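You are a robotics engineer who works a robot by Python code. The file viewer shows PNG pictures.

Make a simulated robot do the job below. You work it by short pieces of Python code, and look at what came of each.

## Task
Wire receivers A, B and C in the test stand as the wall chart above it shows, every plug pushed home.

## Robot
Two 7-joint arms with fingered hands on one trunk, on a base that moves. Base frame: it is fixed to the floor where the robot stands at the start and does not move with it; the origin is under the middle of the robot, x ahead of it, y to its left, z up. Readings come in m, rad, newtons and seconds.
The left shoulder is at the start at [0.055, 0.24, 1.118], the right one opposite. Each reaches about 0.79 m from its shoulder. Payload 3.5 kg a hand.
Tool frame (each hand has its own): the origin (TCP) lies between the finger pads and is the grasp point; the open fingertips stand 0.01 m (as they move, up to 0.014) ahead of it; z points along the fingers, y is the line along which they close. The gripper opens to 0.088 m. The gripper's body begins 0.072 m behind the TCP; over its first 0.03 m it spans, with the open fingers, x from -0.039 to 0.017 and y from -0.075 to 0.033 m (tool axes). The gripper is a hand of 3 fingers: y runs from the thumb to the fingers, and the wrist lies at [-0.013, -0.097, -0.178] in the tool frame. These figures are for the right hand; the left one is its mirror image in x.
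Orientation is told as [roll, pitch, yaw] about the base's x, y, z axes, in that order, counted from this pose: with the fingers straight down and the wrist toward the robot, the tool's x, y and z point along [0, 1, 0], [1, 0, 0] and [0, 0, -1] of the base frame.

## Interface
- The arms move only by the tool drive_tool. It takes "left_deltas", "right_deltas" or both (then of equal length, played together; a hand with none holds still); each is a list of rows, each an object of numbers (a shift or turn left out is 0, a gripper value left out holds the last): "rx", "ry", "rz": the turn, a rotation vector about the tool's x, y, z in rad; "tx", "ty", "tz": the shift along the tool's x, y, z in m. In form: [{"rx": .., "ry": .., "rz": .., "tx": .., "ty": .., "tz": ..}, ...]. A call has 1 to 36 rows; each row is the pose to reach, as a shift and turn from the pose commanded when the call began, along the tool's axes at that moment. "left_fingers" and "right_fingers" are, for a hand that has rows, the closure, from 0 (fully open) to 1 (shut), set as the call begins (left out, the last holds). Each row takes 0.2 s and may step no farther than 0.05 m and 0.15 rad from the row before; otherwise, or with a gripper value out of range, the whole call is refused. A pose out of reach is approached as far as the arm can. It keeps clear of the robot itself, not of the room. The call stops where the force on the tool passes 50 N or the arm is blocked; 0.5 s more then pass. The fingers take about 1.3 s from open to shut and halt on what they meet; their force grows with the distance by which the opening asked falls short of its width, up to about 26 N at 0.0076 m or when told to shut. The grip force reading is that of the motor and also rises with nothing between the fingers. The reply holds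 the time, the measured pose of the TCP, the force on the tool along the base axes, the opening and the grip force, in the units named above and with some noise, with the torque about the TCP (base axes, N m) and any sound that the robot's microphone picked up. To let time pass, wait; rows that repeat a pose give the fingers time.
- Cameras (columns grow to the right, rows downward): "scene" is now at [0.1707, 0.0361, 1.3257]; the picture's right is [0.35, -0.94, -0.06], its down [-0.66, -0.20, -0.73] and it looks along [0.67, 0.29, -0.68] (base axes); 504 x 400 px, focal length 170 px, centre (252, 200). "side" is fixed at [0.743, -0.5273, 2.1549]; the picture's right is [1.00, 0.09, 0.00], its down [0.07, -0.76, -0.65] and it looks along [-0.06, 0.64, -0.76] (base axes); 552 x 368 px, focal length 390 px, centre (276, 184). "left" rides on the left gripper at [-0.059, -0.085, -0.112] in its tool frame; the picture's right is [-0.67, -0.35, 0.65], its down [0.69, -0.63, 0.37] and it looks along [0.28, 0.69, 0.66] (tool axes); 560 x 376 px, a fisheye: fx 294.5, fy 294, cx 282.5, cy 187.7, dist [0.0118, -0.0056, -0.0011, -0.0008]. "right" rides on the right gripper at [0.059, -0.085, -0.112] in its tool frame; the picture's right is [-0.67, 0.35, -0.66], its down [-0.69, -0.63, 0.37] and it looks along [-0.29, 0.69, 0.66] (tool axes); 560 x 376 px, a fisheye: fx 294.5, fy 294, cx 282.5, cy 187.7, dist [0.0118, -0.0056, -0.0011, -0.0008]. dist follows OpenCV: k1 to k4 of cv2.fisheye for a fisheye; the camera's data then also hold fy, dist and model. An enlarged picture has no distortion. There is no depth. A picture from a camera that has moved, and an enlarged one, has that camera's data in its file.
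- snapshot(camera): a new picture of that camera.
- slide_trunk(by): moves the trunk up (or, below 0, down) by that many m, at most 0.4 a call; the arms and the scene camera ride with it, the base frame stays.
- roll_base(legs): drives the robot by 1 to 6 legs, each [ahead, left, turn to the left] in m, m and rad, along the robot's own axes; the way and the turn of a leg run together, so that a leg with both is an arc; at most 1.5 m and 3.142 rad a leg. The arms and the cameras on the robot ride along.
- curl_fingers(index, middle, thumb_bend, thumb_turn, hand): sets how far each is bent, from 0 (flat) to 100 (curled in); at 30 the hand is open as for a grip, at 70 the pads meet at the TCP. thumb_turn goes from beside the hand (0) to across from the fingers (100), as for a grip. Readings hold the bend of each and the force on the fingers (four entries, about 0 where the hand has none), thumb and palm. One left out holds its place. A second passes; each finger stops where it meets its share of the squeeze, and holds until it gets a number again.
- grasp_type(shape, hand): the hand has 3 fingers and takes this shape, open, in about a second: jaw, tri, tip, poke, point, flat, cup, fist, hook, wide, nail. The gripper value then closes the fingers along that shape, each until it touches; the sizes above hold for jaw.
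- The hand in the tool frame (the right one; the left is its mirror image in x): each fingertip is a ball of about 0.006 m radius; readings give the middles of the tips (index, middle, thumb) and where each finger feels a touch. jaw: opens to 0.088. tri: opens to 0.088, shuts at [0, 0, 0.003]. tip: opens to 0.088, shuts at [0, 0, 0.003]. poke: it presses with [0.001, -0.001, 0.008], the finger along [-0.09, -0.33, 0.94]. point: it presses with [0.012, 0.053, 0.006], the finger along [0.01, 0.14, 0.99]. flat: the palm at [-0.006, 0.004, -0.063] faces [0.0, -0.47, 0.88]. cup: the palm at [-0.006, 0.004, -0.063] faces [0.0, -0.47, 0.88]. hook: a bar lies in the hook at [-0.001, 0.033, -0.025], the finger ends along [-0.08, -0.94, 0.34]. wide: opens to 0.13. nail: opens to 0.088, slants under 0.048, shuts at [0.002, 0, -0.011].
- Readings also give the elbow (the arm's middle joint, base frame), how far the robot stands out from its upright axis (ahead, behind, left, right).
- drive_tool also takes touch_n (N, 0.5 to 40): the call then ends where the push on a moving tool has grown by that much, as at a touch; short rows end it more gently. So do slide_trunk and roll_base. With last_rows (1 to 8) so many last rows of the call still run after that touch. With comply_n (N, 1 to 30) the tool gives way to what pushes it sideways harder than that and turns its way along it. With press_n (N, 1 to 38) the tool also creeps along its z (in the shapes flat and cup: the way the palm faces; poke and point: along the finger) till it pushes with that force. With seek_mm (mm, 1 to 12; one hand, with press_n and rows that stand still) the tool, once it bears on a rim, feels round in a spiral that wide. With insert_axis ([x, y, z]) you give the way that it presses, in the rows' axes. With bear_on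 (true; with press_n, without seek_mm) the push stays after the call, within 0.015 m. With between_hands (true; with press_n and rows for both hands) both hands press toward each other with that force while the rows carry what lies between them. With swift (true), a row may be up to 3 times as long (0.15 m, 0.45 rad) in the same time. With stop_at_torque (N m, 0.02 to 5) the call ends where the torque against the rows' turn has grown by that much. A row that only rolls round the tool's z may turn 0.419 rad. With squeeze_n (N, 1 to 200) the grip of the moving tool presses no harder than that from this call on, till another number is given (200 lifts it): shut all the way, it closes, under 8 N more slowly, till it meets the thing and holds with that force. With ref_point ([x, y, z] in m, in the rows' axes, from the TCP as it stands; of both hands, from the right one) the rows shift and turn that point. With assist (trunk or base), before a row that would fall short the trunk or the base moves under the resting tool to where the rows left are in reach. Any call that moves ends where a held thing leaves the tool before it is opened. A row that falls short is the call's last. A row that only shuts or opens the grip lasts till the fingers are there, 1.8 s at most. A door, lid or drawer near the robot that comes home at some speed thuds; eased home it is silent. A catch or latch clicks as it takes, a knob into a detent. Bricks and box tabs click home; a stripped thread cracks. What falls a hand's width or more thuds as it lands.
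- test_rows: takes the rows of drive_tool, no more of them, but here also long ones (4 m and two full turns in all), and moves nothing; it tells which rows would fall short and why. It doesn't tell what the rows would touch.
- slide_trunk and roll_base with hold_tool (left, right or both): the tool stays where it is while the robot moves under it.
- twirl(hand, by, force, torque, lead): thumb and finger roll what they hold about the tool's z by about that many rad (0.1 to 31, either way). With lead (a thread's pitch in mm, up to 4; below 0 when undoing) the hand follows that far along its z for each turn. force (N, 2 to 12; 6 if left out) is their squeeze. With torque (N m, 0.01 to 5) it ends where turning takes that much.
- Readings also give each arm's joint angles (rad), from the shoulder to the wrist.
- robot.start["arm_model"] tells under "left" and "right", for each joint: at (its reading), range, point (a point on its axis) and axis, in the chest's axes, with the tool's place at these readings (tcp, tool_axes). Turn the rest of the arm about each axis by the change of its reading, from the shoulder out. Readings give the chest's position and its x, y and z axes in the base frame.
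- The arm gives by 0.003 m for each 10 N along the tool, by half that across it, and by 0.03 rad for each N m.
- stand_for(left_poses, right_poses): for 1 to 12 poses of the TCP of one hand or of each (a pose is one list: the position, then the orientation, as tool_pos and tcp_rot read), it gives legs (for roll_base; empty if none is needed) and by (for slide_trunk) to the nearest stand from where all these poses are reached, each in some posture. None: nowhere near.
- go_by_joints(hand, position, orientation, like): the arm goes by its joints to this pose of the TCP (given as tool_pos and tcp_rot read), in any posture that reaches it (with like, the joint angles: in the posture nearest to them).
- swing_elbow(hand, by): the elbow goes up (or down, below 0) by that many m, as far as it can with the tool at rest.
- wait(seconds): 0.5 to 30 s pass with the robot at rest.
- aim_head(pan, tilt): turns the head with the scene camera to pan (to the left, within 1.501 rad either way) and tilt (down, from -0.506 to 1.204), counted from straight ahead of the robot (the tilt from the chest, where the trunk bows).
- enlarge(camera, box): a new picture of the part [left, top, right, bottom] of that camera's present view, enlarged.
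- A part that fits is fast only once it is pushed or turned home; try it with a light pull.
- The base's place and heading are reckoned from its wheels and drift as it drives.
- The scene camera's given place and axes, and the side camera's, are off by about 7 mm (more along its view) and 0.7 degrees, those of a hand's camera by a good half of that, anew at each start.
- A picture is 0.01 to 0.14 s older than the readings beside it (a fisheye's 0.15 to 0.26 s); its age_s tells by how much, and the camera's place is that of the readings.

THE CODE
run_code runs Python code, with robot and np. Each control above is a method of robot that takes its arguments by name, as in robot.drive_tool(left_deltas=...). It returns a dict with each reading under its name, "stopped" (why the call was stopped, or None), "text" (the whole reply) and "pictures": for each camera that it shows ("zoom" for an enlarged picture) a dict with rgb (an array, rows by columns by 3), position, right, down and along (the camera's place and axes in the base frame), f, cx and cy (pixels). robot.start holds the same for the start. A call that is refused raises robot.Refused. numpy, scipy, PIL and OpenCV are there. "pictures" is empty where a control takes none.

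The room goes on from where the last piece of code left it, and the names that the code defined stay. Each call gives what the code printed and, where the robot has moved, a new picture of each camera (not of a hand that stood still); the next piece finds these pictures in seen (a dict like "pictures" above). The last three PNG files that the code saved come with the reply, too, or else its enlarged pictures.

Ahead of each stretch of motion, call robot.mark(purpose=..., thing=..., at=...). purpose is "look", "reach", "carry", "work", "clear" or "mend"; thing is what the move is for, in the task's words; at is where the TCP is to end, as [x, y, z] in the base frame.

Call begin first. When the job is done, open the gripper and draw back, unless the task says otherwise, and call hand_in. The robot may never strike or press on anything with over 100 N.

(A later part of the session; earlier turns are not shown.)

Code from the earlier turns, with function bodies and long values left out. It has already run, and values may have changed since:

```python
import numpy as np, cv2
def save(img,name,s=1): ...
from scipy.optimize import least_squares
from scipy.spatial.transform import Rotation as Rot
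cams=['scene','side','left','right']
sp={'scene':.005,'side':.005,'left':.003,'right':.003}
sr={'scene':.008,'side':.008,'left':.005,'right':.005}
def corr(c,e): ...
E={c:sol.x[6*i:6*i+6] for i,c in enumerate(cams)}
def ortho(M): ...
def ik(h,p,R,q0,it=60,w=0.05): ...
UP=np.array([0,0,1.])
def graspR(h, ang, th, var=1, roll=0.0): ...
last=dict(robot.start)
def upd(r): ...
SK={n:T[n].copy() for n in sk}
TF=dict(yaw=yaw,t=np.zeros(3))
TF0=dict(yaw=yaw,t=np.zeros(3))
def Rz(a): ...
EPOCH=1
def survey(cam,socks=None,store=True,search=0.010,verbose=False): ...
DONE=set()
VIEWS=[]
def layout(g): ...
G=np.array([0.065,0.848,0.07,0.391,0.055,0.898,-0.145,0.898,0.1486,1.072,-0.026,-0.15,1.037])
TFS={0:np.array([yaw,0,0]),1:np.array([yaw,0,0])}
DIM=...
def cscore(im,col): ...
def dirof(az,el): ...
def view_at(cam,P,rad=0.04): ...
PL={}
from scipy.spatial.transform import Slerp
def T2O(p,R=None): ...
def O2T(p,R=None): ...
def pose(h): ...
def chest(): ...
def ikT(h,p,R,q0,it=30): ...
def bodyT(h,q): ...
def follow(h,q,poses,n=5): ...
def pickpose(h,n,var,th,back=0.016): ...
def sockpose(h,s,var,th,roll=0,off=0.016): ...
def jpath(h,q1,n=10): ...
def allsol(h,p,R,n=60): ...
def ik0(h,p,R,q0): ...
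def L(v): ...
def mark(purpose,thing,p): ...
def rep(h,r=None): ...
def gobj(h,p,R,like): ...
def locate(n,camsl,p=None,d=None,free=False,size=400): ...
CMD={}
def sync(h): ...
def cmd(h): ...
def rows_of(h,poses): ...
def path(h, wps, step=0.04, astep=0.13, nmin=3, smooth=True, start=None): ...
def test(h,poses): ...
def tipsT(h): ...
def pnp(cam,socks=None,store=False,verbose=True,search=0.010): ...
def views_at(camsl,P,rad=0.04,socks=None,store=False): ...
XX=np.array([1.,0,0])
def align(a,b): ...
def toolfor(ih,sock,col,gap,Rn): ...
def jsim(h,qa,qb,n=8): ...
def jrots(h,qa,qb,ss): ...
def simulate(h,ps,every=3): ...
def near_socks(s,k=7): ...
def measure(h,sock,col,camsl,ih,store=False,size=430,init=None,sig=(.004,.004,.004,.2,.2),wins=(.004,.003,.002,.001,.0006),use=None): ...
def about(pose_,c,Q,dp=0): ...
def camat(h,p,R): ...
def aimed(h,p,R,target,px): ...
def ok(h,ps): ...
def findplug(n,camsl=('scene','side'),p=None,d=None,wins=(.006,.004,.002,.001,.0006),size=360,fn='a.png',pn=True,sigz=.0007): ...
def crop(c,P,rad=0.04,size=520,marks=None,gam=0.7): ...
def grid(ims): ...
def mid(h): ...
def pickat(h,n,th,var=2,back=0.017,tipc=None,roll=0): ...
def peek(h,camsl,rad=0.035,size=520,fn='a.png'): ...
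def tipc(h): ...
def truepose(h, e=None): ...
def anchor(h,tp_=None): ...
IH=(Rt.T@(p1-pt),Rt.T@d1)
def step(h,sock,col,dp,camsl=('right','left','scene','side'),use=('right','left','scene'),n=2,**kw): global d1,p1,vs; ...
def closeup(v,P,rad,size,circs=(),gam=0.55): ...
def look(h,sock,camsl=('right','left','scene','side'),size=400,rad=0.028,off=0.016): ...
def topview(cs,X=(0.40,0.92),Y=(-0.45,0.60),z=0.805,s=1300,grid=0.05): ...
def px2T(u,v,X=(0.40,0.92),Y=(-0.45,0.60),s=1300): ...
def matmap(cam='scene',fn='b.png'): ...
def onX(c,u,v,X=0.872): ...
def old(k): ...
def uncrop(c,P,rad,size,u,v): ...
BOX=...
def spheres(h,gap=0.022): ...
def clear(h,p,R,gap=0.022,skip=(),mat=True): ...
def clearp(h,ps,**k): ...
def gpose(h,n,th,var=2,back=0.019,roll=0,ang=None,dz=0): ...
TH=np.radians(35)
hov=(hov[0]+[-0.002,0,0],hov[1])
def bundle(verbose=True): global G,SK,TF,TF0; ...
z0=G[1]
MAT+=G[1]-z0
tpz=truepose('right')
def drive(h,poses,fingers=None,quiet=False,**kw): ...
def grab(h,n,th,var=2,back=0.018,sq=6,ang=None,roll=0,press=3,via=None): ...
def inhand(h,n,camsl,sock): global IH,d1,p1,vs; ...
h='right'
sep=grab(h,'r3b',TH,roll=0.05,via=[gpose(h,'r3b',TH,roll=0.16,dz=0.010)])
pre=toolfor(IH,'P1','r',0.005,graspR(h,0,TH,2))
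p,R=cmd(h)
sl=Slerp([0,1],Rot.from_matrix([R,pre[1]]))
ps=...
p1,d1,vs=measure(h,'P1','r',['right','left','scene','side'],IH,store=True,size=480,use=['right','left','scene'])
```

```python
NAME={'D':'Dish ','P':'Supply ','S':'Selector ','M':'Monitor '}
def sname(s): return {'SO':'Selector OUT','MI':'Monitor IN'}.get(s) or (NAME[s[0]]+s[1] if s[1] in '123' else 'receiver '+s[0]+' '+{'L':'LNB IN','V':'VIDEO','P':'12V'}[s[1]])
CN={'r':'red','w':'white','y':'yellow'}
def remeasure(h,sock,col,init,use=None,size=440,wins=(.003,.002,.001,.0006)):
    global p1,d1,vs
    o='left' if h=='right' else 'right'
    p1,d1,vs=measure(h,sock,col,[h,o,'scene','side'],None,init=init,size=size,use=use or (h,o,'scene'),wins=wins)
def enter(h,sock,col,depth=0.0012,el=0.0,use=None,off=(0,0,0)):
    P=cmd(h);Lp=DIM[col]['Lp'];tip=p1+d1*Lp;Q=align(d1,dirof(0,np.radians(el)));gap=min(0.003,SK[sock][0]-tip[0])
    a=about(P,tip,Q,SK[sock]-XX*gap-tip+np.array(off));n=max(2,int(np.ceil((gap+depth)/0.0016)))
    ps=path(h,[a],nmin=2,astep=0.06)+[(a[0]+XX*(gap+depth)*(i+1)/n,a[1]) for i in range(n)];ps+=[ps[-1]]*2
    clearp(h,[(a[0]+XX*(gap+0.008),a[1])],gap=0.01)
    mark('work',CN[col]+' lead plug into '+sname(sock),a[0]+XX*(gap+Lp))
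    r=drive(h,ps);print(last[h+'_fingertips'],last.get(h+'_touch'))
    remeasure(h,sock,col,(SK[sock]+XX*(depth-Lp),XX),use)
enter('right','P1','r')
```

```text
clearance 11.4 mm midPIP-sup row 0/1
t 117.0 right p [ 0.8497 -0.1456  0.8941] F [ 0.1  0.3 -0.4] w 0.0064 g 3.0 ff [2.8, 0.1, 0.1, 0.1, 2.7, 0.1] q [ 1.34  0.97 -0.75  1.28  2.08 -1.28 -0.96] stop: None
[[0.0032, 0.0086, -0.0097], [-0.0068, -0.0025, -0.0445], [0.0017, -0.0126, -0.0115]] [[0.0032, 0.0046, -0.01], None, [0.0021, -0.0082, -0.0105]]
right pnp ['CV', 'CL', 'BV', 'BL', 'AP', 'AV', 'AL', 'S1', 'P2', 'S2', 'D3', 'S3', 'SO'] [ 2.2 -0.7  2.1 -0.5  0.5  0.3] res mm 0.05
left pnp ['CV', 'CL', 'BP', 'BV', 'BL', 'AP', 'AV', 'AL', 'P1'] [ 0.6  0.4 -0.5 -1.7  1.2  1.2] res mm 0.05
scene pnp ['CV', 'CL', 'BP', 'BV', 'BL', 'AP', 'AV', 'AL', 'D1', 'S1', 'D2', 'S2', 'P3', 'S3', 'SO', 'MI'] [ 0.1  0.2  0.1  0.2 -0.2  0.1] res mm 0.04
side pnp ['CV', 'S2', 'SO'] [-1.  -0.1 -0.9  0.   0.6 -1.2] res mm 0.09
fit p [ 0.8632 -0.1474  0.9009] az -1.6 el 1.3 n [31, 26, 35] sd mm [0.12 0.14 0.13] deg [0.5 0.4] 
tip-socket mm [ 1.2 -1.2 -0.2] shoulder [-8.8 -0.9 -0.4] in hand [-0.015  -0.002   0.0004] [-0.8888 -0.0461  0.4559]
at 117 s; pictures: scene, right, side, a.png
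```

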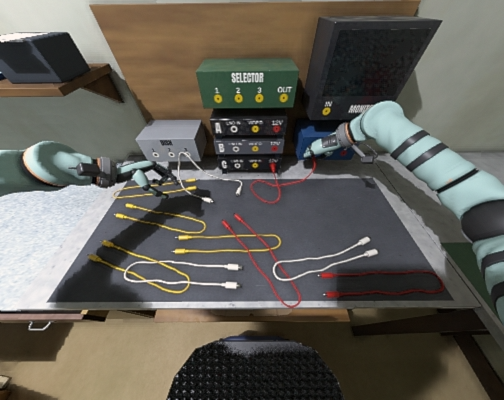

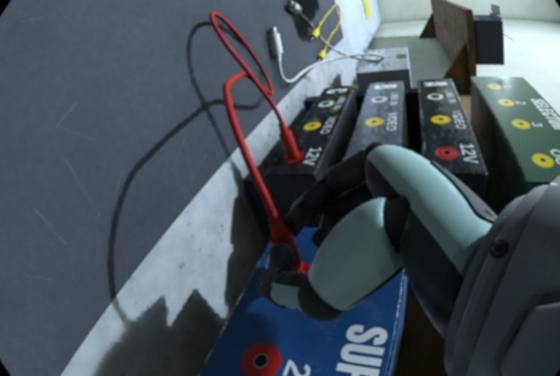

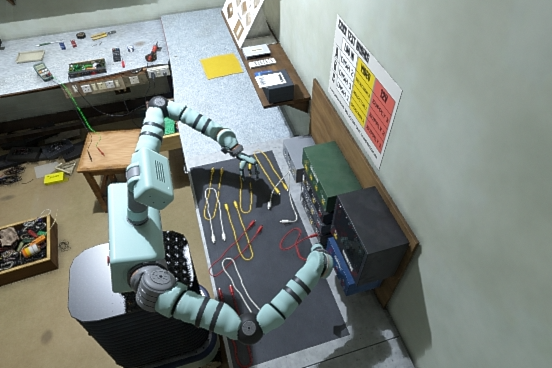

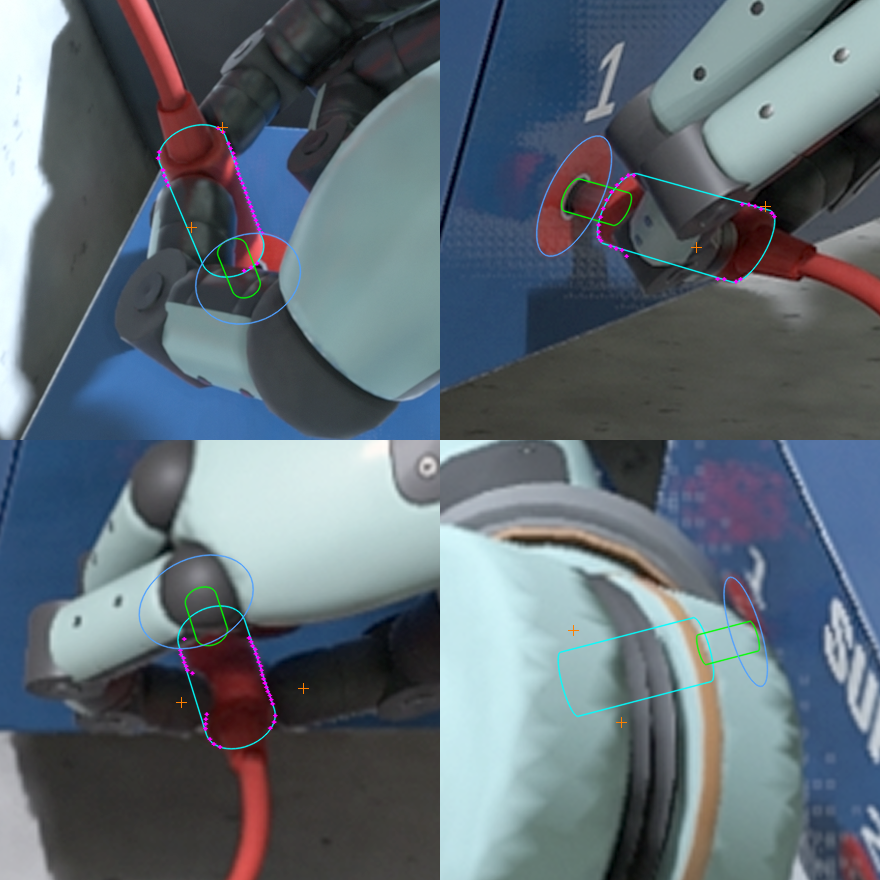

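```python
def feed(h,sock,col,dp,n=2,still=2,use=None,frac=0.75,**kw):
    p,R=cmd(h);dp=np.array(dp,float)
    r=drive(h,[(p+dp*(i+1)/n,R) for i in range(n)]+[(p+dp,R)]*still,**kw);print(last[h+'_fingertips'],last.get(h+'_touch'))
    remeasure(h,sock,col,(p1+XX*dp[0]*frac,d1),use)
feed('right','P1','r',[0.0035,0.0006,0.0003],n=3,fingers=1.0,squeeze_n=9)
```

```text
t 118.3 right p [ 0.853  -0.1451  0.8928] F [-3.2  0.3  0.4] w 0.0062 g 8.6 ff [6.8, 0.0, 0.1, 0.0, 7.6, 0.1] q [ 1.35  0.96 -0.75  1.26  2.08 -1.29 -0.96] stop: None
[[0.0039, 0.0081, -0.0093], [-0.0072, -0.0023, -0.0468], [0.0017, -0.0126, -0.0115]] [[0.0029, 0.0044, -0.0079], None, [0.0007, -0.0083, -0.0082]]
right pnp ['CV', 'CL', 'BV', 'BL', 'AP', 'AV', 'AL', 'S1', 'P2', 'S2', 'S3', 'SO'] [1.8 0.2 1.7 0.6 0.3 0.7] res mm 0.05
left pnp ['CV', 'CL', 'BP', 'BV', 'BL', 'AP', 'AV', 'AL', 'P1'] [ 0.7  0.4 -0.6 -1.7  1.2  1.3] res mm 0.05
scene pnp ['CV', 'CL', 'BP', 'BV', 'BL', 'AP', 'AV', 'AL', 'D1', 'S1', 'D2', 'S2', 'P3', 'S3', 'SO', 'MI'] [ 0.1  0.3  0.   0.3 -0.2  0.1] res mm 0.04
side pnp ['S2', 'S3', 'SO'] [ 0.   0.3 -0.8  0.5 -0.1  0.2] res mm 0.07
fit p [ 0.8645 -0.1463  0.9014] az -1.3 el 1.5 n [31, 18, 42] sd mm [0.15 0.15 0.14] deg [0.5 0.5] 
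tip-socket mm [ 2.5 -0.   0.4] shoulder [-7.5  0.2  0.1] in hand [-0.0142 -0.0014 -0.0021] [-0.8915 -0.0381  0.4515]
at 118 s; pictures: scene, side, a.png
```

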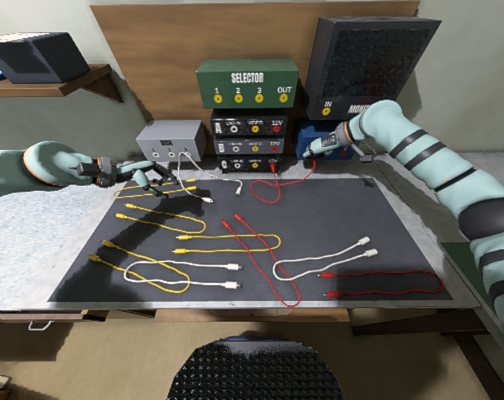

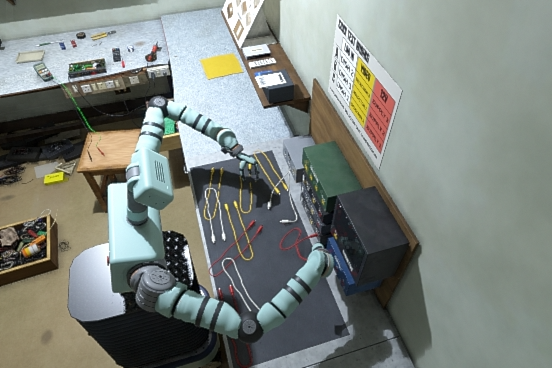

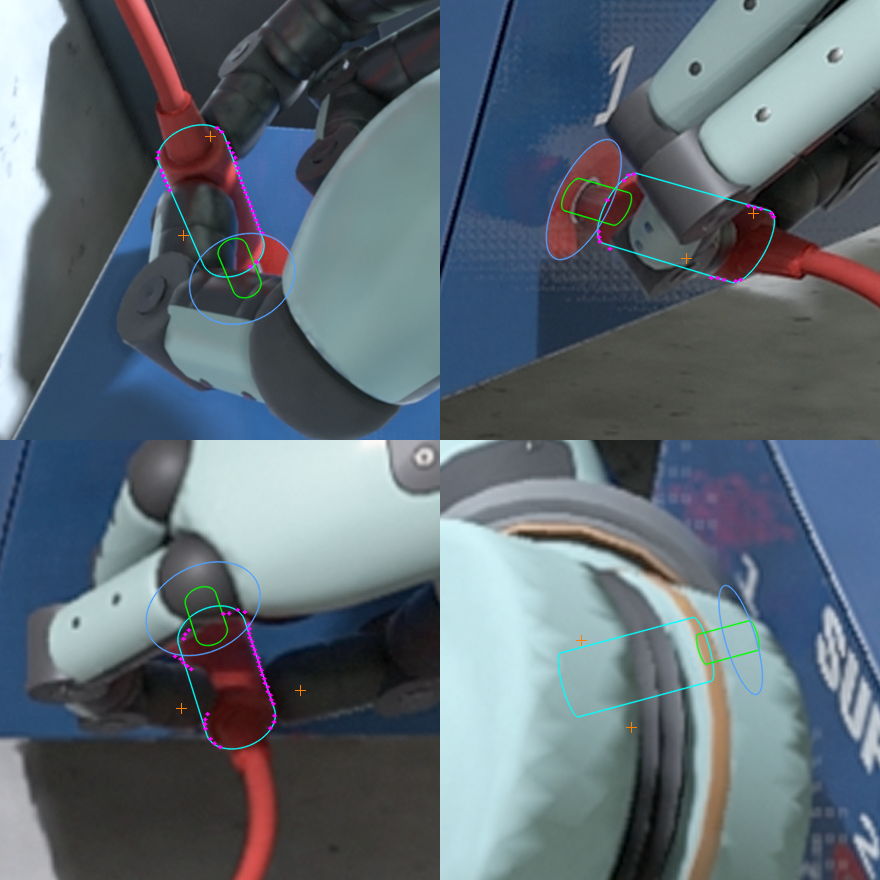

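```python
feed('right','P1','r',[0.0045,0,0.0005],n=3,frac=0.4)
```

```text
t 119.4 right p [ 0.856  -0.1442  0.8943] F [-6.7 -0.8 -0.5] w 0.0058 g 9.4 ff [9.7, 0.1, 0.0, 0.1, 9.5, 0.0] q [ 1.36  0.94 -0.75  1.23  2.08 -1.29 -0.97] stop: None
[[0.0026, 0.0082, -0.0101], [-0.0074, -0.0023, -0.0492], [0.0028, -0.0126, -0.0107]] [[0.0006, 0.0037, -0.0066], None, [0.0009, -0.0078, -0.0081]]
right pnp ['CV', 'CL', 'BV', 'BL', 'AP', 'AV', 'AL', 'S1', 'P2', 'S2', 'S3', 'SO'] [0.1 0.9 0.1 0.8 2.  1.9] res mm 0.05
left pnp ['CV', 'CL', 'BP', 'BV', 'BL', 'AP', 'AV', 'AL'] [ 0.7  0.5 -0.3 -1.5  1.   1.2] res mm 0.06
scene pnp ['CV', 'CL', 'BP', 'BV', 'BL', 'AP', 'AV', 'AL', 'D1', 'S1', 'D2', 'S2', 'P3', 'S3', 'SO', 'MI'] [ 0.2  0.2  0.1  0.2 -0.3  0.1] res mm 0.04
side pnp ['S2', 'S3', 'SO'] [ 0.   0.3 -0.8  0.4 -0.1  0.2] res mm 0.07
fit p [ 0.8667 -0.1461  0.9016] az -2.7 el -0.7 n [29, 20, 44] sd mm [0.17 0.19 0.18] deg [0.6 0.5] 
tip-socket mm [ 4.6 -0.1  0.2] shoulder [-5.3  0.3  0.3] in hand [-0.0128 -0.0021 -0.0013] [-0.8722 -0.0622  0.4852]
at 119 s; pictures: scene, side, a.png
```

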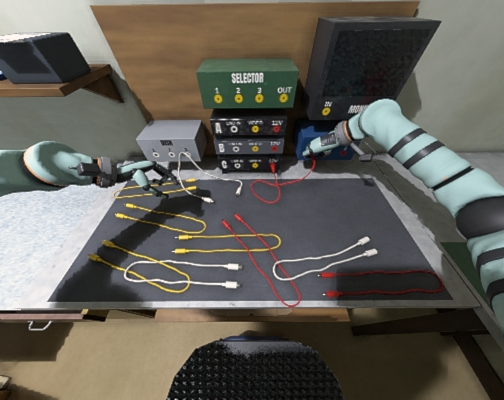

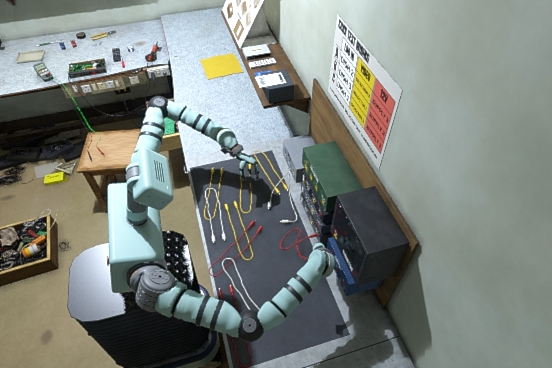

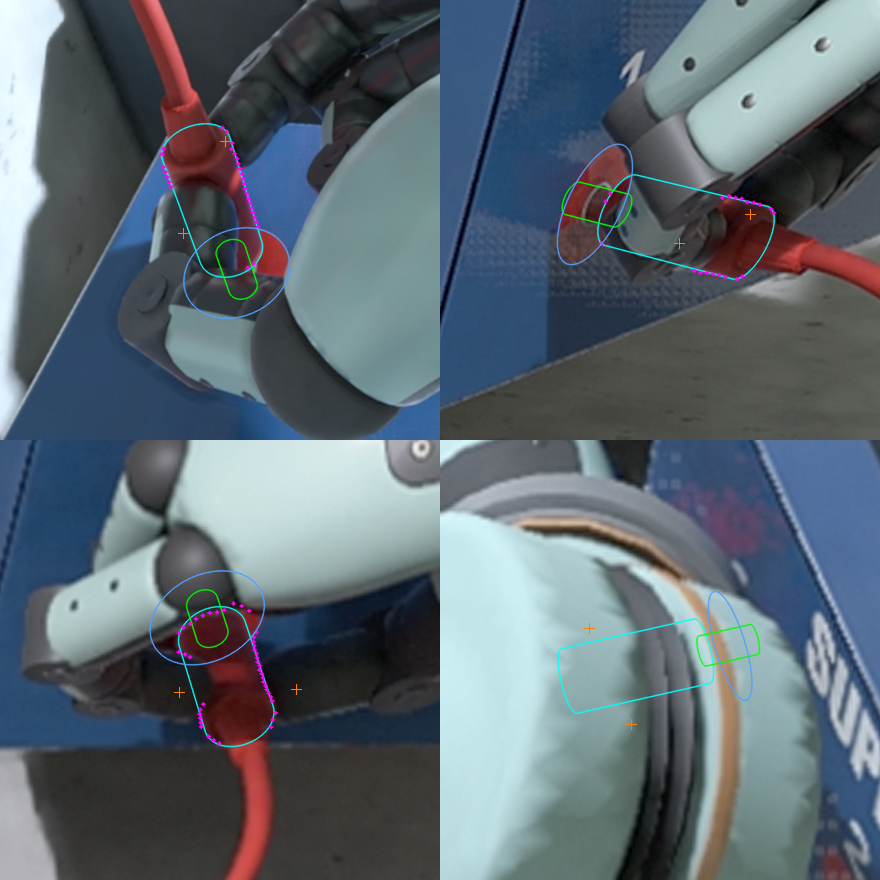

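```python
h='right';p,R=cmd(h)
r=drive(h,[(p+np.array([s,-0.0003,0]),R) for s in(0,0,0.002,0.004,0.006,0.008,0.008)],fingers=1.0,squeeze_n=18);print(last['right_fingertips'],last.get('right_touch'))
remeasure(h,'P1','r',(p1+XX*0.003,d1))
```

```text
t 121.0 right p [ 0.8636 -0.1451  0.8939] F [-9.8  0.2 -1.5] w 0.0052 g 18.1 ff [17.6, 0.1, 0.0, 0.1, 17.8, 0.0] q [ 1.38  0.92 -0.75  1.18  2.09 -1.31 -1.  ] stop: None
  >> heard: snap
[[0.0026, 0.0082, -0.0101], [-0.0074, -0.0023, -0.0492], [0.0038, -0.0115, -0.0108]] [[0.0004, 0.0043, -0.0071], None, [0.0022, -0.0082, -0.007]]
right pnp ['CV', 'CL', 'BV', 'BL', 'AP', 'AV', 'AL', 'S1', 'P2', 'S2', 'S3', 'SO'] [ 0.1  0.2  1.4 -0.2  1.9  0.6] res mm 0.06
left pnp ['CV', 'CL', 'BP', 'BV', 'BL', 'AP', 'AV', 'AL'] [ 0.9  0.6 -0.8 -1.4  0.7  1. ] res mm 0.05
scene pnp ['CV', 'CL', 'BP', 'BV', 'BL', 'AP', 'AV', 'AL', 'D1', 'S1', 'D2', 'S2', 'P3', 'S3', 'SO', 'MI'] [ 0.2  0.3  0.   0.3 -0.2  0. ] res mm 0.04
side pnp ['S1', 'S2', 'S3', 'SO'] [-0.   0.2 -0.6  0.4 -0.1  0.3] res mm 0.05
fit p [ 0.8706 -0.1452  0.9013] az -1.1 el -0.2 n [28, 23, 46] sd mm [0.2  0.16 0.17] deg [0.5 0.5] 
tip-socket mm [ 8.6  1.1 -0. ] shoulder [-1.4  1.3  0. ] in hand [-0.0097 -0.0003 -0.0032] [-0.8775 -0.0358  0.4782]
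at 121 s; pictures: scene, right, side, a.png
```

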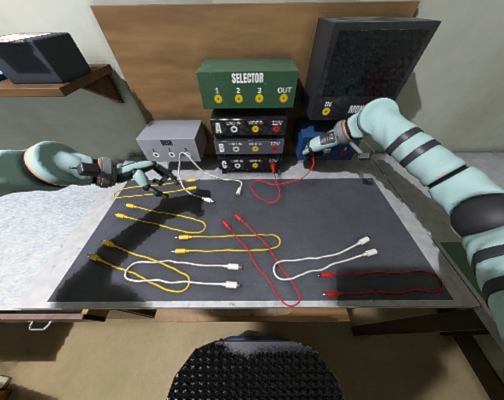

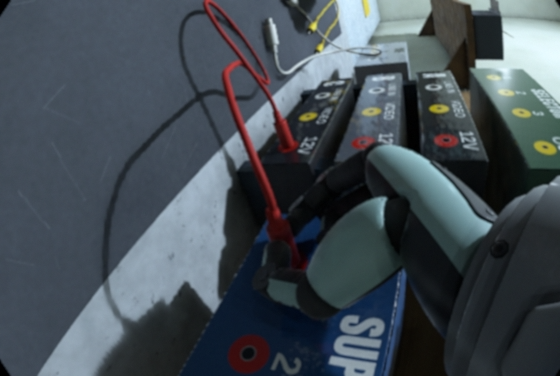

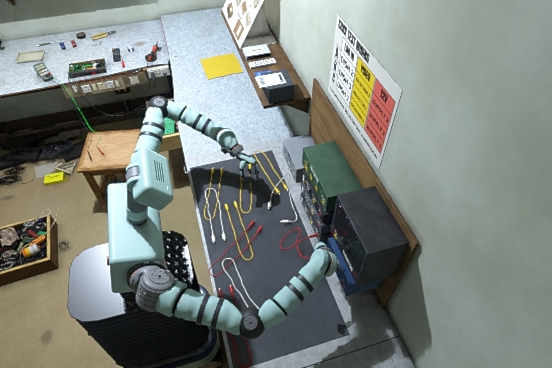

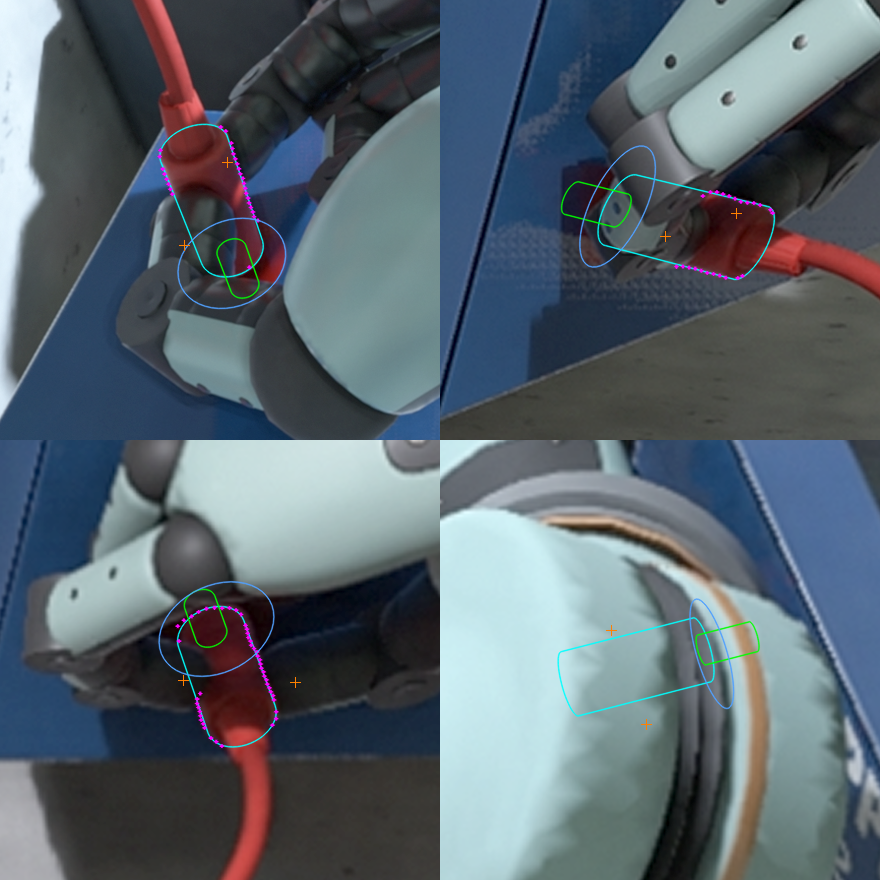

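```python
def tug(h,sock,extra=0.0015,pull=2.8,k=2000.):
    p,R=cmd(h);F=-(Rz(TF['yaw']).T@np.array(last[h+'_contact_force']))[0];b=(F+pull)/k
    ps=([(p+XX*extra,R)]*2 if extra else [])+[(p-XX*b*s,R) for s in(0.5,1,1,1)]
    r=drive(h,ps);return (Rz(TF['yaw']).T@np.array(last[h+'_contact_force']))[0]
F=tug('right','P1')
remeasure('right','P1','r',(SK['P1']-XX*0.0005,XX))
```

```text
t 122.4 right p [ 0.8608 -0.1443  0.8924] F [ 1.2 -2.9 -1.8] w 0.0034 g 18.1 ff [15.3, 0.0, 0.0, 0.0, 18.8, 0.1] q [ 1.36  0.94 -0.75  1.22  2.08 -1.3  -0.98] stop: None
right pnp ['CV', 'CL', 'BV', 'BL', 'AP', 'AV', 'AL', 'S1', 'P2', 'S2', 'S3', 'SO'] [ 1.1  0.9  1.5 -0.3  0.5  0.4] res mm 0.05
left pnp ['CV', 'CL', 'BP', 'BV', 'BL', 'AP', 'AV', 'AL'] [ 1.2 -0.9 -0.5  0.8 -0.6  1. ] res mm 0.05
scene pnp ['CV', 'CL', 'BP', 'BV', 'BL', 'AP', 'AV', 'AL', 'D1', 'S1', 'D2', 'S2', 'P3', 'S3', 'SO', 'MI'] [ 0.1  0.2  0.1  0.1 -0.2  0.1] res mm 0.04
side pnp ['S2', 'S3', 'SO'] [ 0.   0.3 -0.8  0.5 -0.1  0.2] res mm 0.07
fit p [ 0.8716 -0.1467  0.9017] az 0.2 el 3.2 n [25, 13, 39] sd mm [0.23 0.2  0.23] deg [0.6 0.7] 
tip-socket mm [ 9.6 -0.2  1. ] shoulder [-0.4 -0.2  0.5] in hand [-0.0139 -0.0025 -0.0031] [-0.9052 -0.0111  0.4248]
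at 122 s; pictures: scene, side, a.png
```

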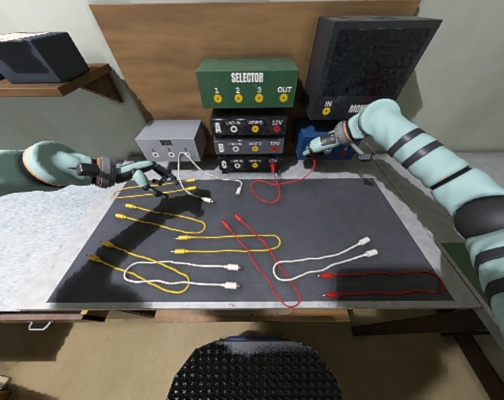

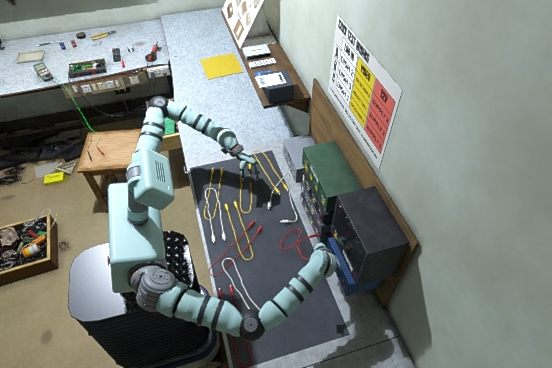

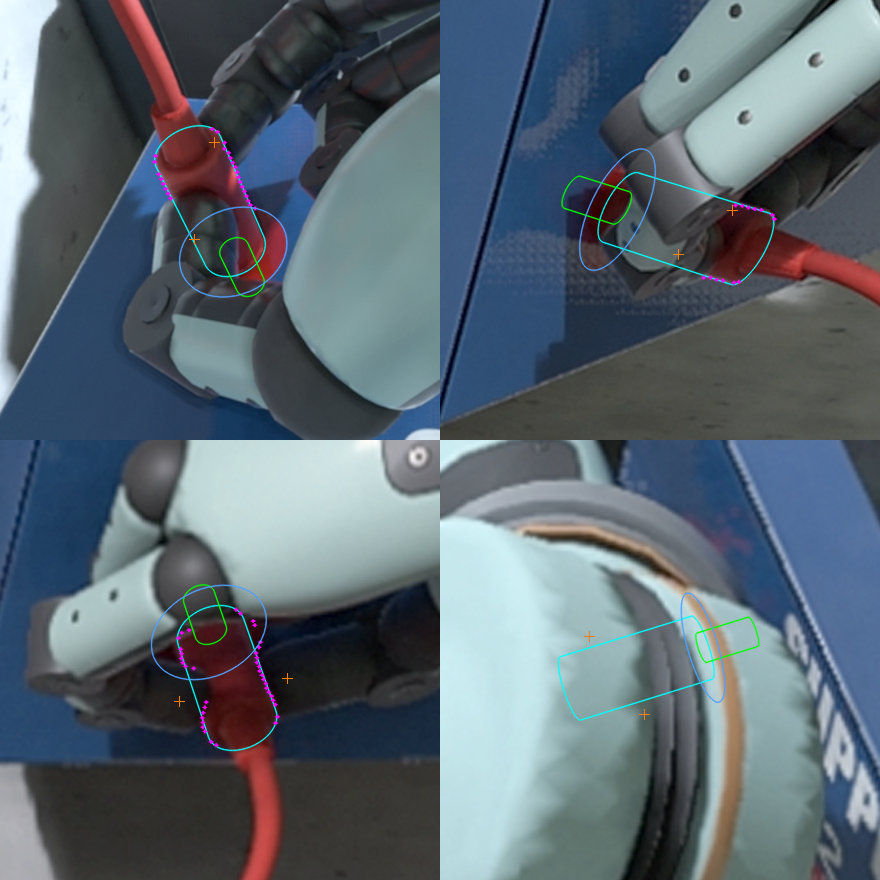

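```python
DONE.add('P1')
PL['w2a']=(px2T(637,199),dirof(np.radians(176),0));PL['w2b']=(px2T(520,236),dirof(np.radians(-112),0))
QH={'right':np.array([1.1,0.8,-0.8,1.4,1.5,-1.3,-0.3]),'left':np.array([1.1,0.8,-0.8,1.4,1.5,-1.3,-0.3])}
def spose(h,s,th=np.radians(28),roll=0,off=0.016):
    R=graspR(h,0,th,2,roll);return SK[s]-XX*off-R@tipc(h),R
def feas(h,P,dX,dY):
    pc,Rc=chest();pc=pc+[dX,dY,0];best=None
    for q0 in(QH[h],[1.3,0.5,-0.8,1.0,1.9,-1.3,-1.2],[0.9,0.6,-0.6,1.4,0.7,-1.5,0.9],[0.9,0.7,-0.9,1.9,2.4,-1.9,-1.6]):
        q,e,m=ik(h,Rc.T@(P[0]-pc),Rc.T@P[1],q0,it=25)
        if e<0.001 and q[5]<0 and(best is None or m>best[1]): best=(q,m)
    return '  --  -- ' if best is None else '%4.2f/%4.2f'%(best[0][3],best[1])
TH=np.radians(34)
items=[('right','w2a',gpose('right','w2a',TH,ang=np.radians(214)))]+[('right',n,gpose('right',n,TH)) for n in('w2b','y2a','y2b','w3a','w3b','y4a','y4b','y1a','y1b','y3a','r1a','r2a','w1b')]+[('right',s,spose('right',s)) for s in('CL','CV','BP','AP','AL','S1','S3','SO','D1','D2','D3')]+[('left',n,gpose('left',n,TH)) for n in('w1a','w1b','y1a','y3a','y3b','y2a')]+[('left',s,spose('left',s)) for s in('BL','AL','D2','D1','S1')]
print(chest()[0])
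for h,n,P in items: print('%5s %4s'%(h,n),*[feas(h,P,0.012,dY) for dY in(0.16,0.19,0.22,0.25)],sep=' | ')
```

```text
[0.218  0.0556 1.0549]
right  w2a | 0.55/0.20 | 0.73/0.21 | 0.86/0.21 | 0.95/0.25
right  w2b | 1.00/0.15 | 1.15/0.16 | 1.27/0.18 | 1.37/0.23
right  y2a | 1.69/0.42 | 1.75/0.38 | 1.80/0.34 | 1.84/0.30
right  y2b | 1.50/0.36 | 1.56/0.32 | 1.61/0.28 | 1.65/0.24
right  w3a | 2.39/0.12 | 2.32/0.20 | 2.23/0.28 | 2.14/0.38
right  w3b | 2.28/0.24 | 2.20/0.32 | 2.11/0.41 | 2.01/0.50
right  y4a | 0.88/0.36 | 1.06/0.45 | 1.19/0.54 | 1.31/0.62
right  y4b |   --  --  | 0.68/0.36 | 0.88/0.47 | 1.03/0.57
right  y1a | 1.19/0.38 | 1.34/0.49 | 1.47/0.60 | 1.58/0.69
right  y1b | 1.05/0.38 | 1.21/0.49 | 1.34/0.59 | 1.45/0.66
right  y3a |   --  --  |   --  --  | 0.51/0.30 | 0.76/0.44
right  r1a | 2.01/0.50 | 2.01/0.50 | 2.01/0.50 | 1.99/0.52
right  r2a |   --  --  |   --  --  |   --  --  |   --  -- 
right  w1b | 2.29/0.17 | 2.37/0.14 | 2.45/0.06 |   --  -- 
right   CL | 1.27/1.11 | 1.28/1.10 | 1.27/1.05 | 1.26/1.00
right   CV | 1.27/1.04 | 1.25/0.99 | 1.22/0.94 | 1.18/0.89
right   BP | 1.24/0.85 | 1.19/0.80 | 1.14/0.76 | 1.06/0.73
right   AP | 1.19/0.77 | 1.15/0.72 | 1.09/0.68 | 1.01/0.65
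right   AL | 1.25/0.98 | 1.25/0.93 | 1.25/0.88 | 1.23/0.83
right   S1 | 1.08/0.96 | 1.10/0.90 | 1.11/0.85 | 1.11/0.80
right   S3 | 1.10/0.77 | 1.08/0.73 | 1.04/0.69 | 0.99/0.65
right   SO | 1.03/0.68 | 0.98/0.64 | 0.90/0.61 | 0.81/0.60
right   D1 |   --  --  | 0.61/0.49 | 0.80/0.61 | 0.93/0.70
right   D2 | 0.78/0.59 | 0.91/0.69 | 1.02/0.77 | 1.10/0.85
right   D3 | 1.00/0.76 | 1.09/0.84 | 1.16/0.91 | 1.21/0.98
 left  w1a | 1.85/0.63 | 1.76/0.66 | 1.65/0.59 | 1.54/0.57
 left  w1b | 1.68/0.53 | 1.59/0.56 | 1.48/0.57 | 1.36/0.51
 left  y1a |   --  --  |   --  --  |   --  --  |   --  -- 
 left  y3a | 2.24/0.27 | 2.22/0.29 | 2.19/0.33 | 2.14/0.37
 left  y3b | 2.09/0.42 | 2.07/0.45 | 2.03/0.48 | 1.99/0.52
 left  y2a | 2.04/0.11 | 1.93/0.04 |   --  --  |   --  -- 
 left   BL | 0.92/0.70 | 0.78/0.60 | 0.57/0.48 |   --  -- 
 left   AL | 0.87/0.71 | 0.72/0.61 | 0.47/0.44 |   --  -- 
 left   D2 | 1.31/1.05 | 1.30/1.10 | 1.29/1.09 | 1.25/1.03
 left   D1 | 1.30/0.95 | 1.31/1.00 | 1.31/1.06 | 1.30/1.10
 left   S1 | 0.82/0.79 | 0.69/0.65 | 0.46/0.43 |   --  --
at 122 s; pictures: none, as the robot has not moved
```

```python
def release(h,wps,astep=0.14,step=0.04):
    p,R=cmd(h);ps=[(p+[0.0005,0,0],R),(p+[0,0,0.002],R)]
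    return ps+path(h,[(p+[-0.014,0,0.03],R)]+wps,start=ps[-1],astep=astep,step=step)
def rebase(camsl=('scene','left','right')):
    global EPOCH,TF
    EPOCH+=1;TFS[EPOCH]=TFS[EPOCH-1].copy();vv=[survey(c,search=0.018) for c in camsl]
    def f(t):
        r=[]
        for v in vv:
            if not v['o']: continue
            c=corr(v['raw'],E[v['cam']]);M=np.array([c['right'],c['down'],c['along']]).T
            P=np.array([SK[n] for n in v['o']])@Rz(t[0]).T+[t[1],t[2],0];d=(P-c['position'])@M;d/=np.linalg.norm(d,axis=1)[:,None]
            r.append((d-np.array(list(v['o'].values()))).ravel()*(1 if v['cam']=='scene' else 0.3))
        return np.concatenate(r)/0.0005
    s=least_squares(f,TFS[EPOCH],loss='soft_l1',x_scale=.001);print('TF',TFS[EPOCH],'->',s.x,[len(v['o']) for v in vv],np.std(s.fun))
    TFS[EPOCH]=s.x;TF=dict(yaw=s.x[0],t=np.array([*s.x[1:],0]));sync('left');sync('right')
    x,y,hd=last['robot x, y, heading'];print('base in table frame',O2T([x,y,0]),hd-TF['yaw'])
def stepbase(dX,dY,**kw):
    x,y,hd=last['robot x, y, heading'];v=Rz(TF['yaw']-hd)@[dX,dY,0]
    r=upd(robot.roll_base(legs=[[float(v[0]),float(v[1]),0.0]],**kw));print('base',r['stopped'],last['time']);rebase();return r
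h='right';end=(np.array([0.72,-0.13,0.955]),graspR(h,np.radians(-70),TH,2))
ps=release(h,[end]);assert clearp(h,ps,skip=('P1',))>0.002 and ok(h,ps)
mark('clear','red lead plug in Supply 1',end[0]);r=drive(h,ps,fingers=0.72,squeeze_n=200)
mark('reach','white lead plug',[0.735,0.075,0.955])
r=stepbase(0.012,0.205);rep('right');rep('left')
im=findplug('w2a',('scene','side','left'))
```

```text
clearance 8.0 mm midPIP-sup row 0/14
t 126.4 right p [ 0.7197 -0.1302  0.9547] F [0.  0.3 0.4] w 0.0262 g 0.0 ff [0.1, 0.0, 0.0, 0.0, 0.0, 0.0] q [ 1.72  1.1  -1.18  2.12  1.57 -2.05  1.48] stop: None
base None 128.6
TF [0.4073 0.0019 0.0063] -> [0.4095 0.0026 0.0038] [11, 10, 8] 0.7799770670117697
base in table frame [0.1769 0.261  0.    ] -0.011483166709295944
t 128.6 right p [0.7336 0.0745 0.9554] F [-0.   0.4  0.8] w 0.0262 g 0.2 ff [0.0, 0.0, 0.0, 0.1, 0.0, 0.1] q [ 1.72  1.1  -1.18  2.12  1.58 -2.05  1.48] stop: None
t 128.6 left p [0.6929 0.4748 0.9296] F [-0.3 -0.4  0. ] w 0.0344 g 0.1 ff [0.0, 0.1, 0.0, 0.0, 0.0, 0.0] q [ 2.07  1.69 -2.02  2.02 -0.69  0.45  3.03] stop: None
fit p [0.7685 0.1106 0.8085] az 166.6 el 0.2 n [50, 50, 49] sd mm [0.11 0.1  0.09] deg [0.4 0.3]
at 129 s; pictures: scene, right, left, side, a.png
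```

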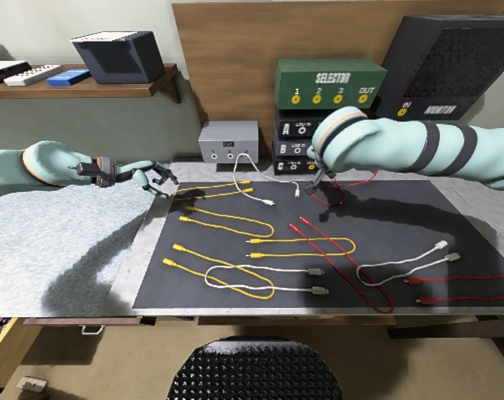

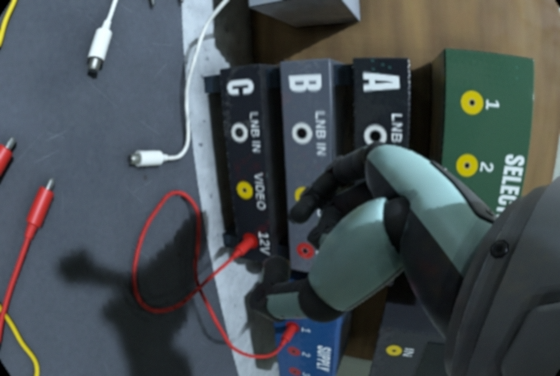

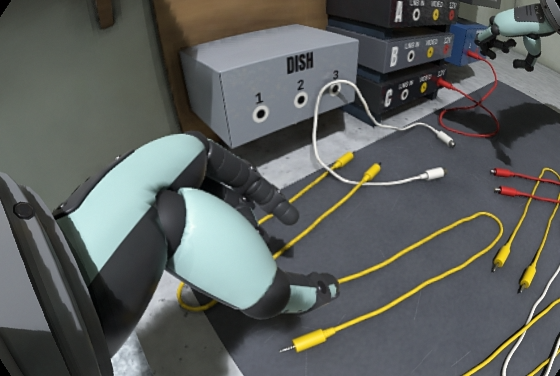

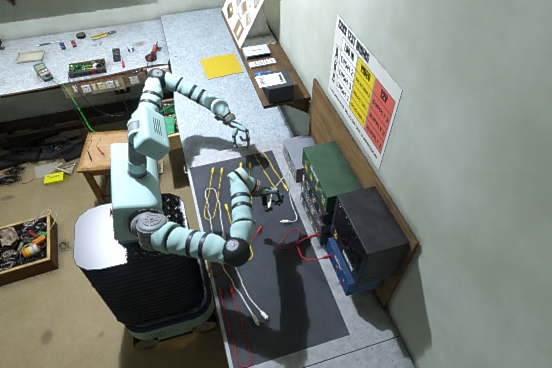

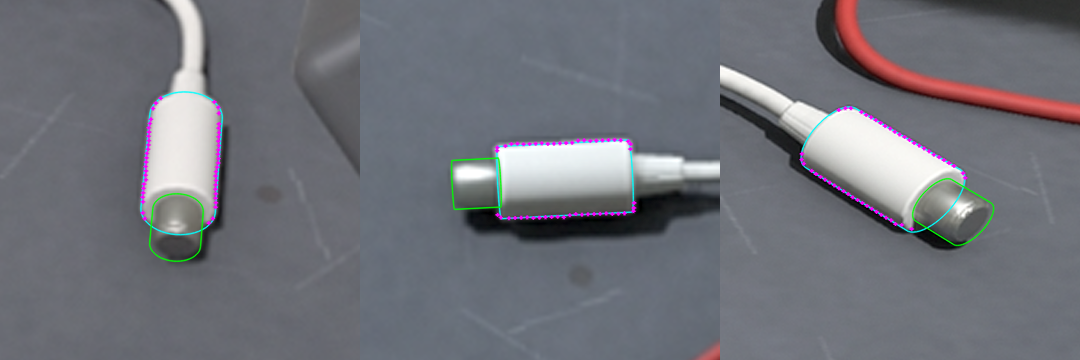

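```python
h='right';pp,dd=PL['w2a'];TH=np.radians(33)
def at(h,c,ang,th,roll=0):
    R=graspR(h,ang,th,2,roll);return np.array(c)-R@tipc(h),R
c0=pp-0.006*dd;c0[2]=MAT+0.0085
A=at(h,c0,np.radians(213),np.radians(28));c1=c0+dirof(np.radians(285),0)*0.034;B=at(h,c1,np.radians(222),TH)
print(clear(h,*A,gap=0.03),clear(h,*B,gap=0.03),camat(h,*A)['position'],camat(h,*B)['position'])
p,R=cmd(h);hov=(A[0]+[0,0,0.02],A[1]);sl=Slerp([0,1],Rot.from_matrix([R,A[1]]))
ps=path(h,[(A[0]+[-0.015,0,0.06],sl(0.9).as_matrix()),hov],astep=0.14);clearp(h,ps,gap=0.03);simulate(h,ps+[A,B],4);print(ok(h,ps+[A,B]))
```

```text
(np.float64(0.016071796920140824), 'idxPIP', 'mat') (np.float64(0.015117782238440514), 'idxPIP', 'mat') [0.8106 0.2335 0.872 ] [0.8033 0.2082 0.8632]
clearance 36.1 mm idxPIP-mat row 11/12
    [0.735 0.076 0.951] [ 1.74  1.07 -1.22  2.08  1.6  -2.1   1.56] 0.0 [ 0.54 -0.14  1.1 ]
    [0.743 0.089 0.912] [ 1.88  0.86 -1.48  1.82  1.89 -2.35  2.19] 0.0 [ 0.57 -0.08  1.11]
    [0.752 0.101 0.873] [ 1.97  0.64 -1.7   1.44  2.2  -2.38  2.58] 0.0 [ 0.59 -0.01  1.12]
    [0.769 0.105 0.801] [ 1.84  0.46 -1.74  1.06  2.22 -2.32  2.63] 0.0 [0.59 0.03 1.06]
    [0.778 0.071 0.801] [ 1.8   0.53 -1.7   1.12  2.08 -2.32  2.45] 0.0 [0.59 0.   1.06]
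min margin 0.35
True
at 129 s; pictures: scene, side
```

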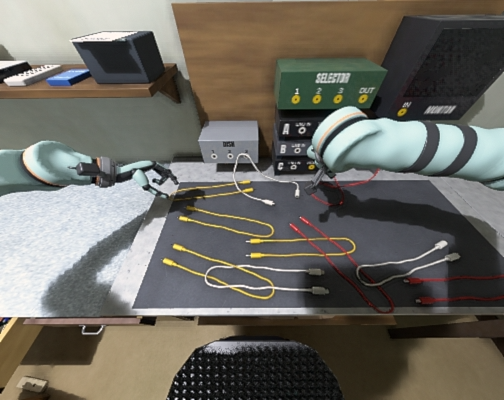

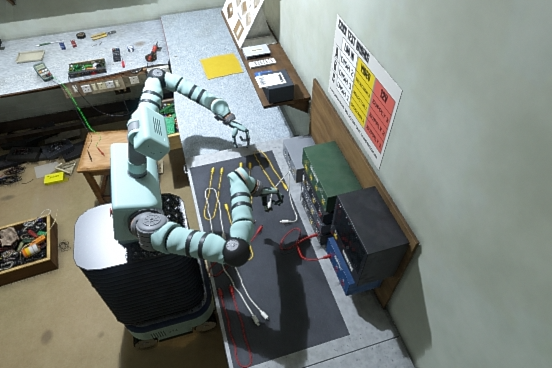

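```python
names='upd rep pose cmd sync anchor truepose tipsT tipc mark drive path ok graspR gpose spose at toolfor about align dirof clear clearp grab inhand measure remeasure enter feed tug release look peek findplug gobj jsim stepbase matmap feas'.split()
names='upd rep pose cmd sync anchor truepose tipsT tipc mark drive path ok simulate ik0 spheres rebase pnp view_at views_at'.split()
im=matmap('scene')
print(h,A,B,hov,len(ps)); print(pose('right'),pose('left')); print(PL); print(BOX)
s=robot.snapshot(camera='side')['pictures']['side']; save(s['rgb'],'c.png')
s=robot.snapshot(camera='scene')['pictures']['scene']; save(s['rgb'],'d.png')
```

```text
right (array([0.7691, 0.1053, 0.8008]), array([[ 0.7405,  0.5446, -0.3937],
       [ 0.4809, -0.8387, -0.2557],
       [-0.4695,  0.    , -0.8829]])) (array([0.7781, 0.0711, 0.8014]), array([[ 0.6233,  0.6691, -0.4047],
       [ 0.5612, -0.7431, -0.3644],
       [-0.5446,  0.    , -0.8387]])) (array([0.7691, 0.1053, 0.8208]), array([[ 0.7405,  0.5446, -0.3937],
       [ 0.4809, -0.8387, -0.2557],
       [-0.4695,  0.    , -0.8829]])) 12
(array([0.7336, 0.0745, 0.9554]), array([[-0.2872,  0.9399,  0.1848],
       [ 0.7791,  0.3415, -0.5257],
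       [-0.5572, -0.007 , -0.8304]])) (array([0.6929, 0.4748, 0.9296]), array([[ 0.1941,  0.9663, -0.1693],
       [ 0.7153, -0.2575, -0.6496],
       [-0.6713,  0.005 , -0.7412]]))
{'y1a': (array([0.5521, 0.4951, 0.806 ]), array([0.309 , 0.9511, 0.    ])), 'y1b': (array([0.5904, 0.4797, 0.806 ]), array([0.2756, 0.9613, 0.    ])), 'y2a': (array([0.5635, 0.2687, 0.806 ]), array([-0.0175,  0.9998,  0.    ])), 'y2b': (array([0.6037, 0.2701, 0.806 ]), array([-0.0175,  0.9998,  0.    ])), 'y3a': (array([0.6834, 0.4885, 0.806 ]), array([0.2079, 0.9781, 0.    ])), 'y3b': (array([0.7247, 0.4793, 0.806 ]), array([0.225 , 0.9744, 0.    ])), 'y4a': (array([0.8004, 0.2648, 0.806 ]), array([ 0.1564, -0.9877,  0.    ])), 'y4b': (array([0.8423, 0.2735, 0.806 ]), array([ 0.1564, -0.9877,  0.    ])), 'w1a': (array([0.4774, 0.098 , 0.807 ]), array([-0.0523, -0.9986,  0.    ])), 'w1b': (array([0.5199, 0.0962, 0.807 ]), array([-0.0698, -0.9976,  0.    ])), 'w2a': (array([0.7685, 0.1106, 0.8085]), array([-0.9728,  0.2318,  0.0035])), 'w2b': (array([0.7385, 0.2   , 0.807 ]), array([-0.3746, -0.9272,  0.    ])), 'w3a': (array([ 0.557 , -0.2683,  0.807 ]), array([ 0.2588, -0.9659,  0.    ])), 'w3b': (array([ 0.5952, -0.2652,  0.807 ]), array([ 0.4226, -0.9063,  0.    ])), 'r1a': (array([0.6595, 0.1475, 0.8055]), array([0.829 , 0.5592, 0.    ])), 'r1b': (array([0.6813, 0.1127, 0.8055]), array([0.7431, 0.6691, 0.    ])), 'r2a': (array([ 0.4568, -0.1102,  0.8055]), array([-0.0349,  0.9994,  0.    ])), 'r2b': (array([ 0.4985, -0.1086,  0.8055]), array([-0.0175,  0.9998,  0.    ])), 'r3a': (array([ 0.8727, -0.0602,  0.8073]), array([ 0.9829,  0.1839, -0.0039])), 'r3b': (array([ 0.8433, -0.2638,  0.8074]), array([ 0.1898, -0.9818, -0.0042]))}
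{'sup': ([0.872, -0.295, 0.872], [1.0, -0.107, 0.962]), 'mon': ([0.872, -0.331, 1.017], [1.05, -0.112, 1.27]), 'dish': ([0.872, 0.244, 0.872], [1.0, 0.431, 0.962]), 'sel': ([0.872, -0.056, 1.052], [1.0, 0.192, 1.136]), 'rec': ([0.872, -0.046, 0.8], [1.0, 0.183, 1.021]), 'board': ([0.995, -0.35, 0.8], [1.05, 0.55, 1.25])}
at 129 s; pictures: b.png, c.png, d.png
```

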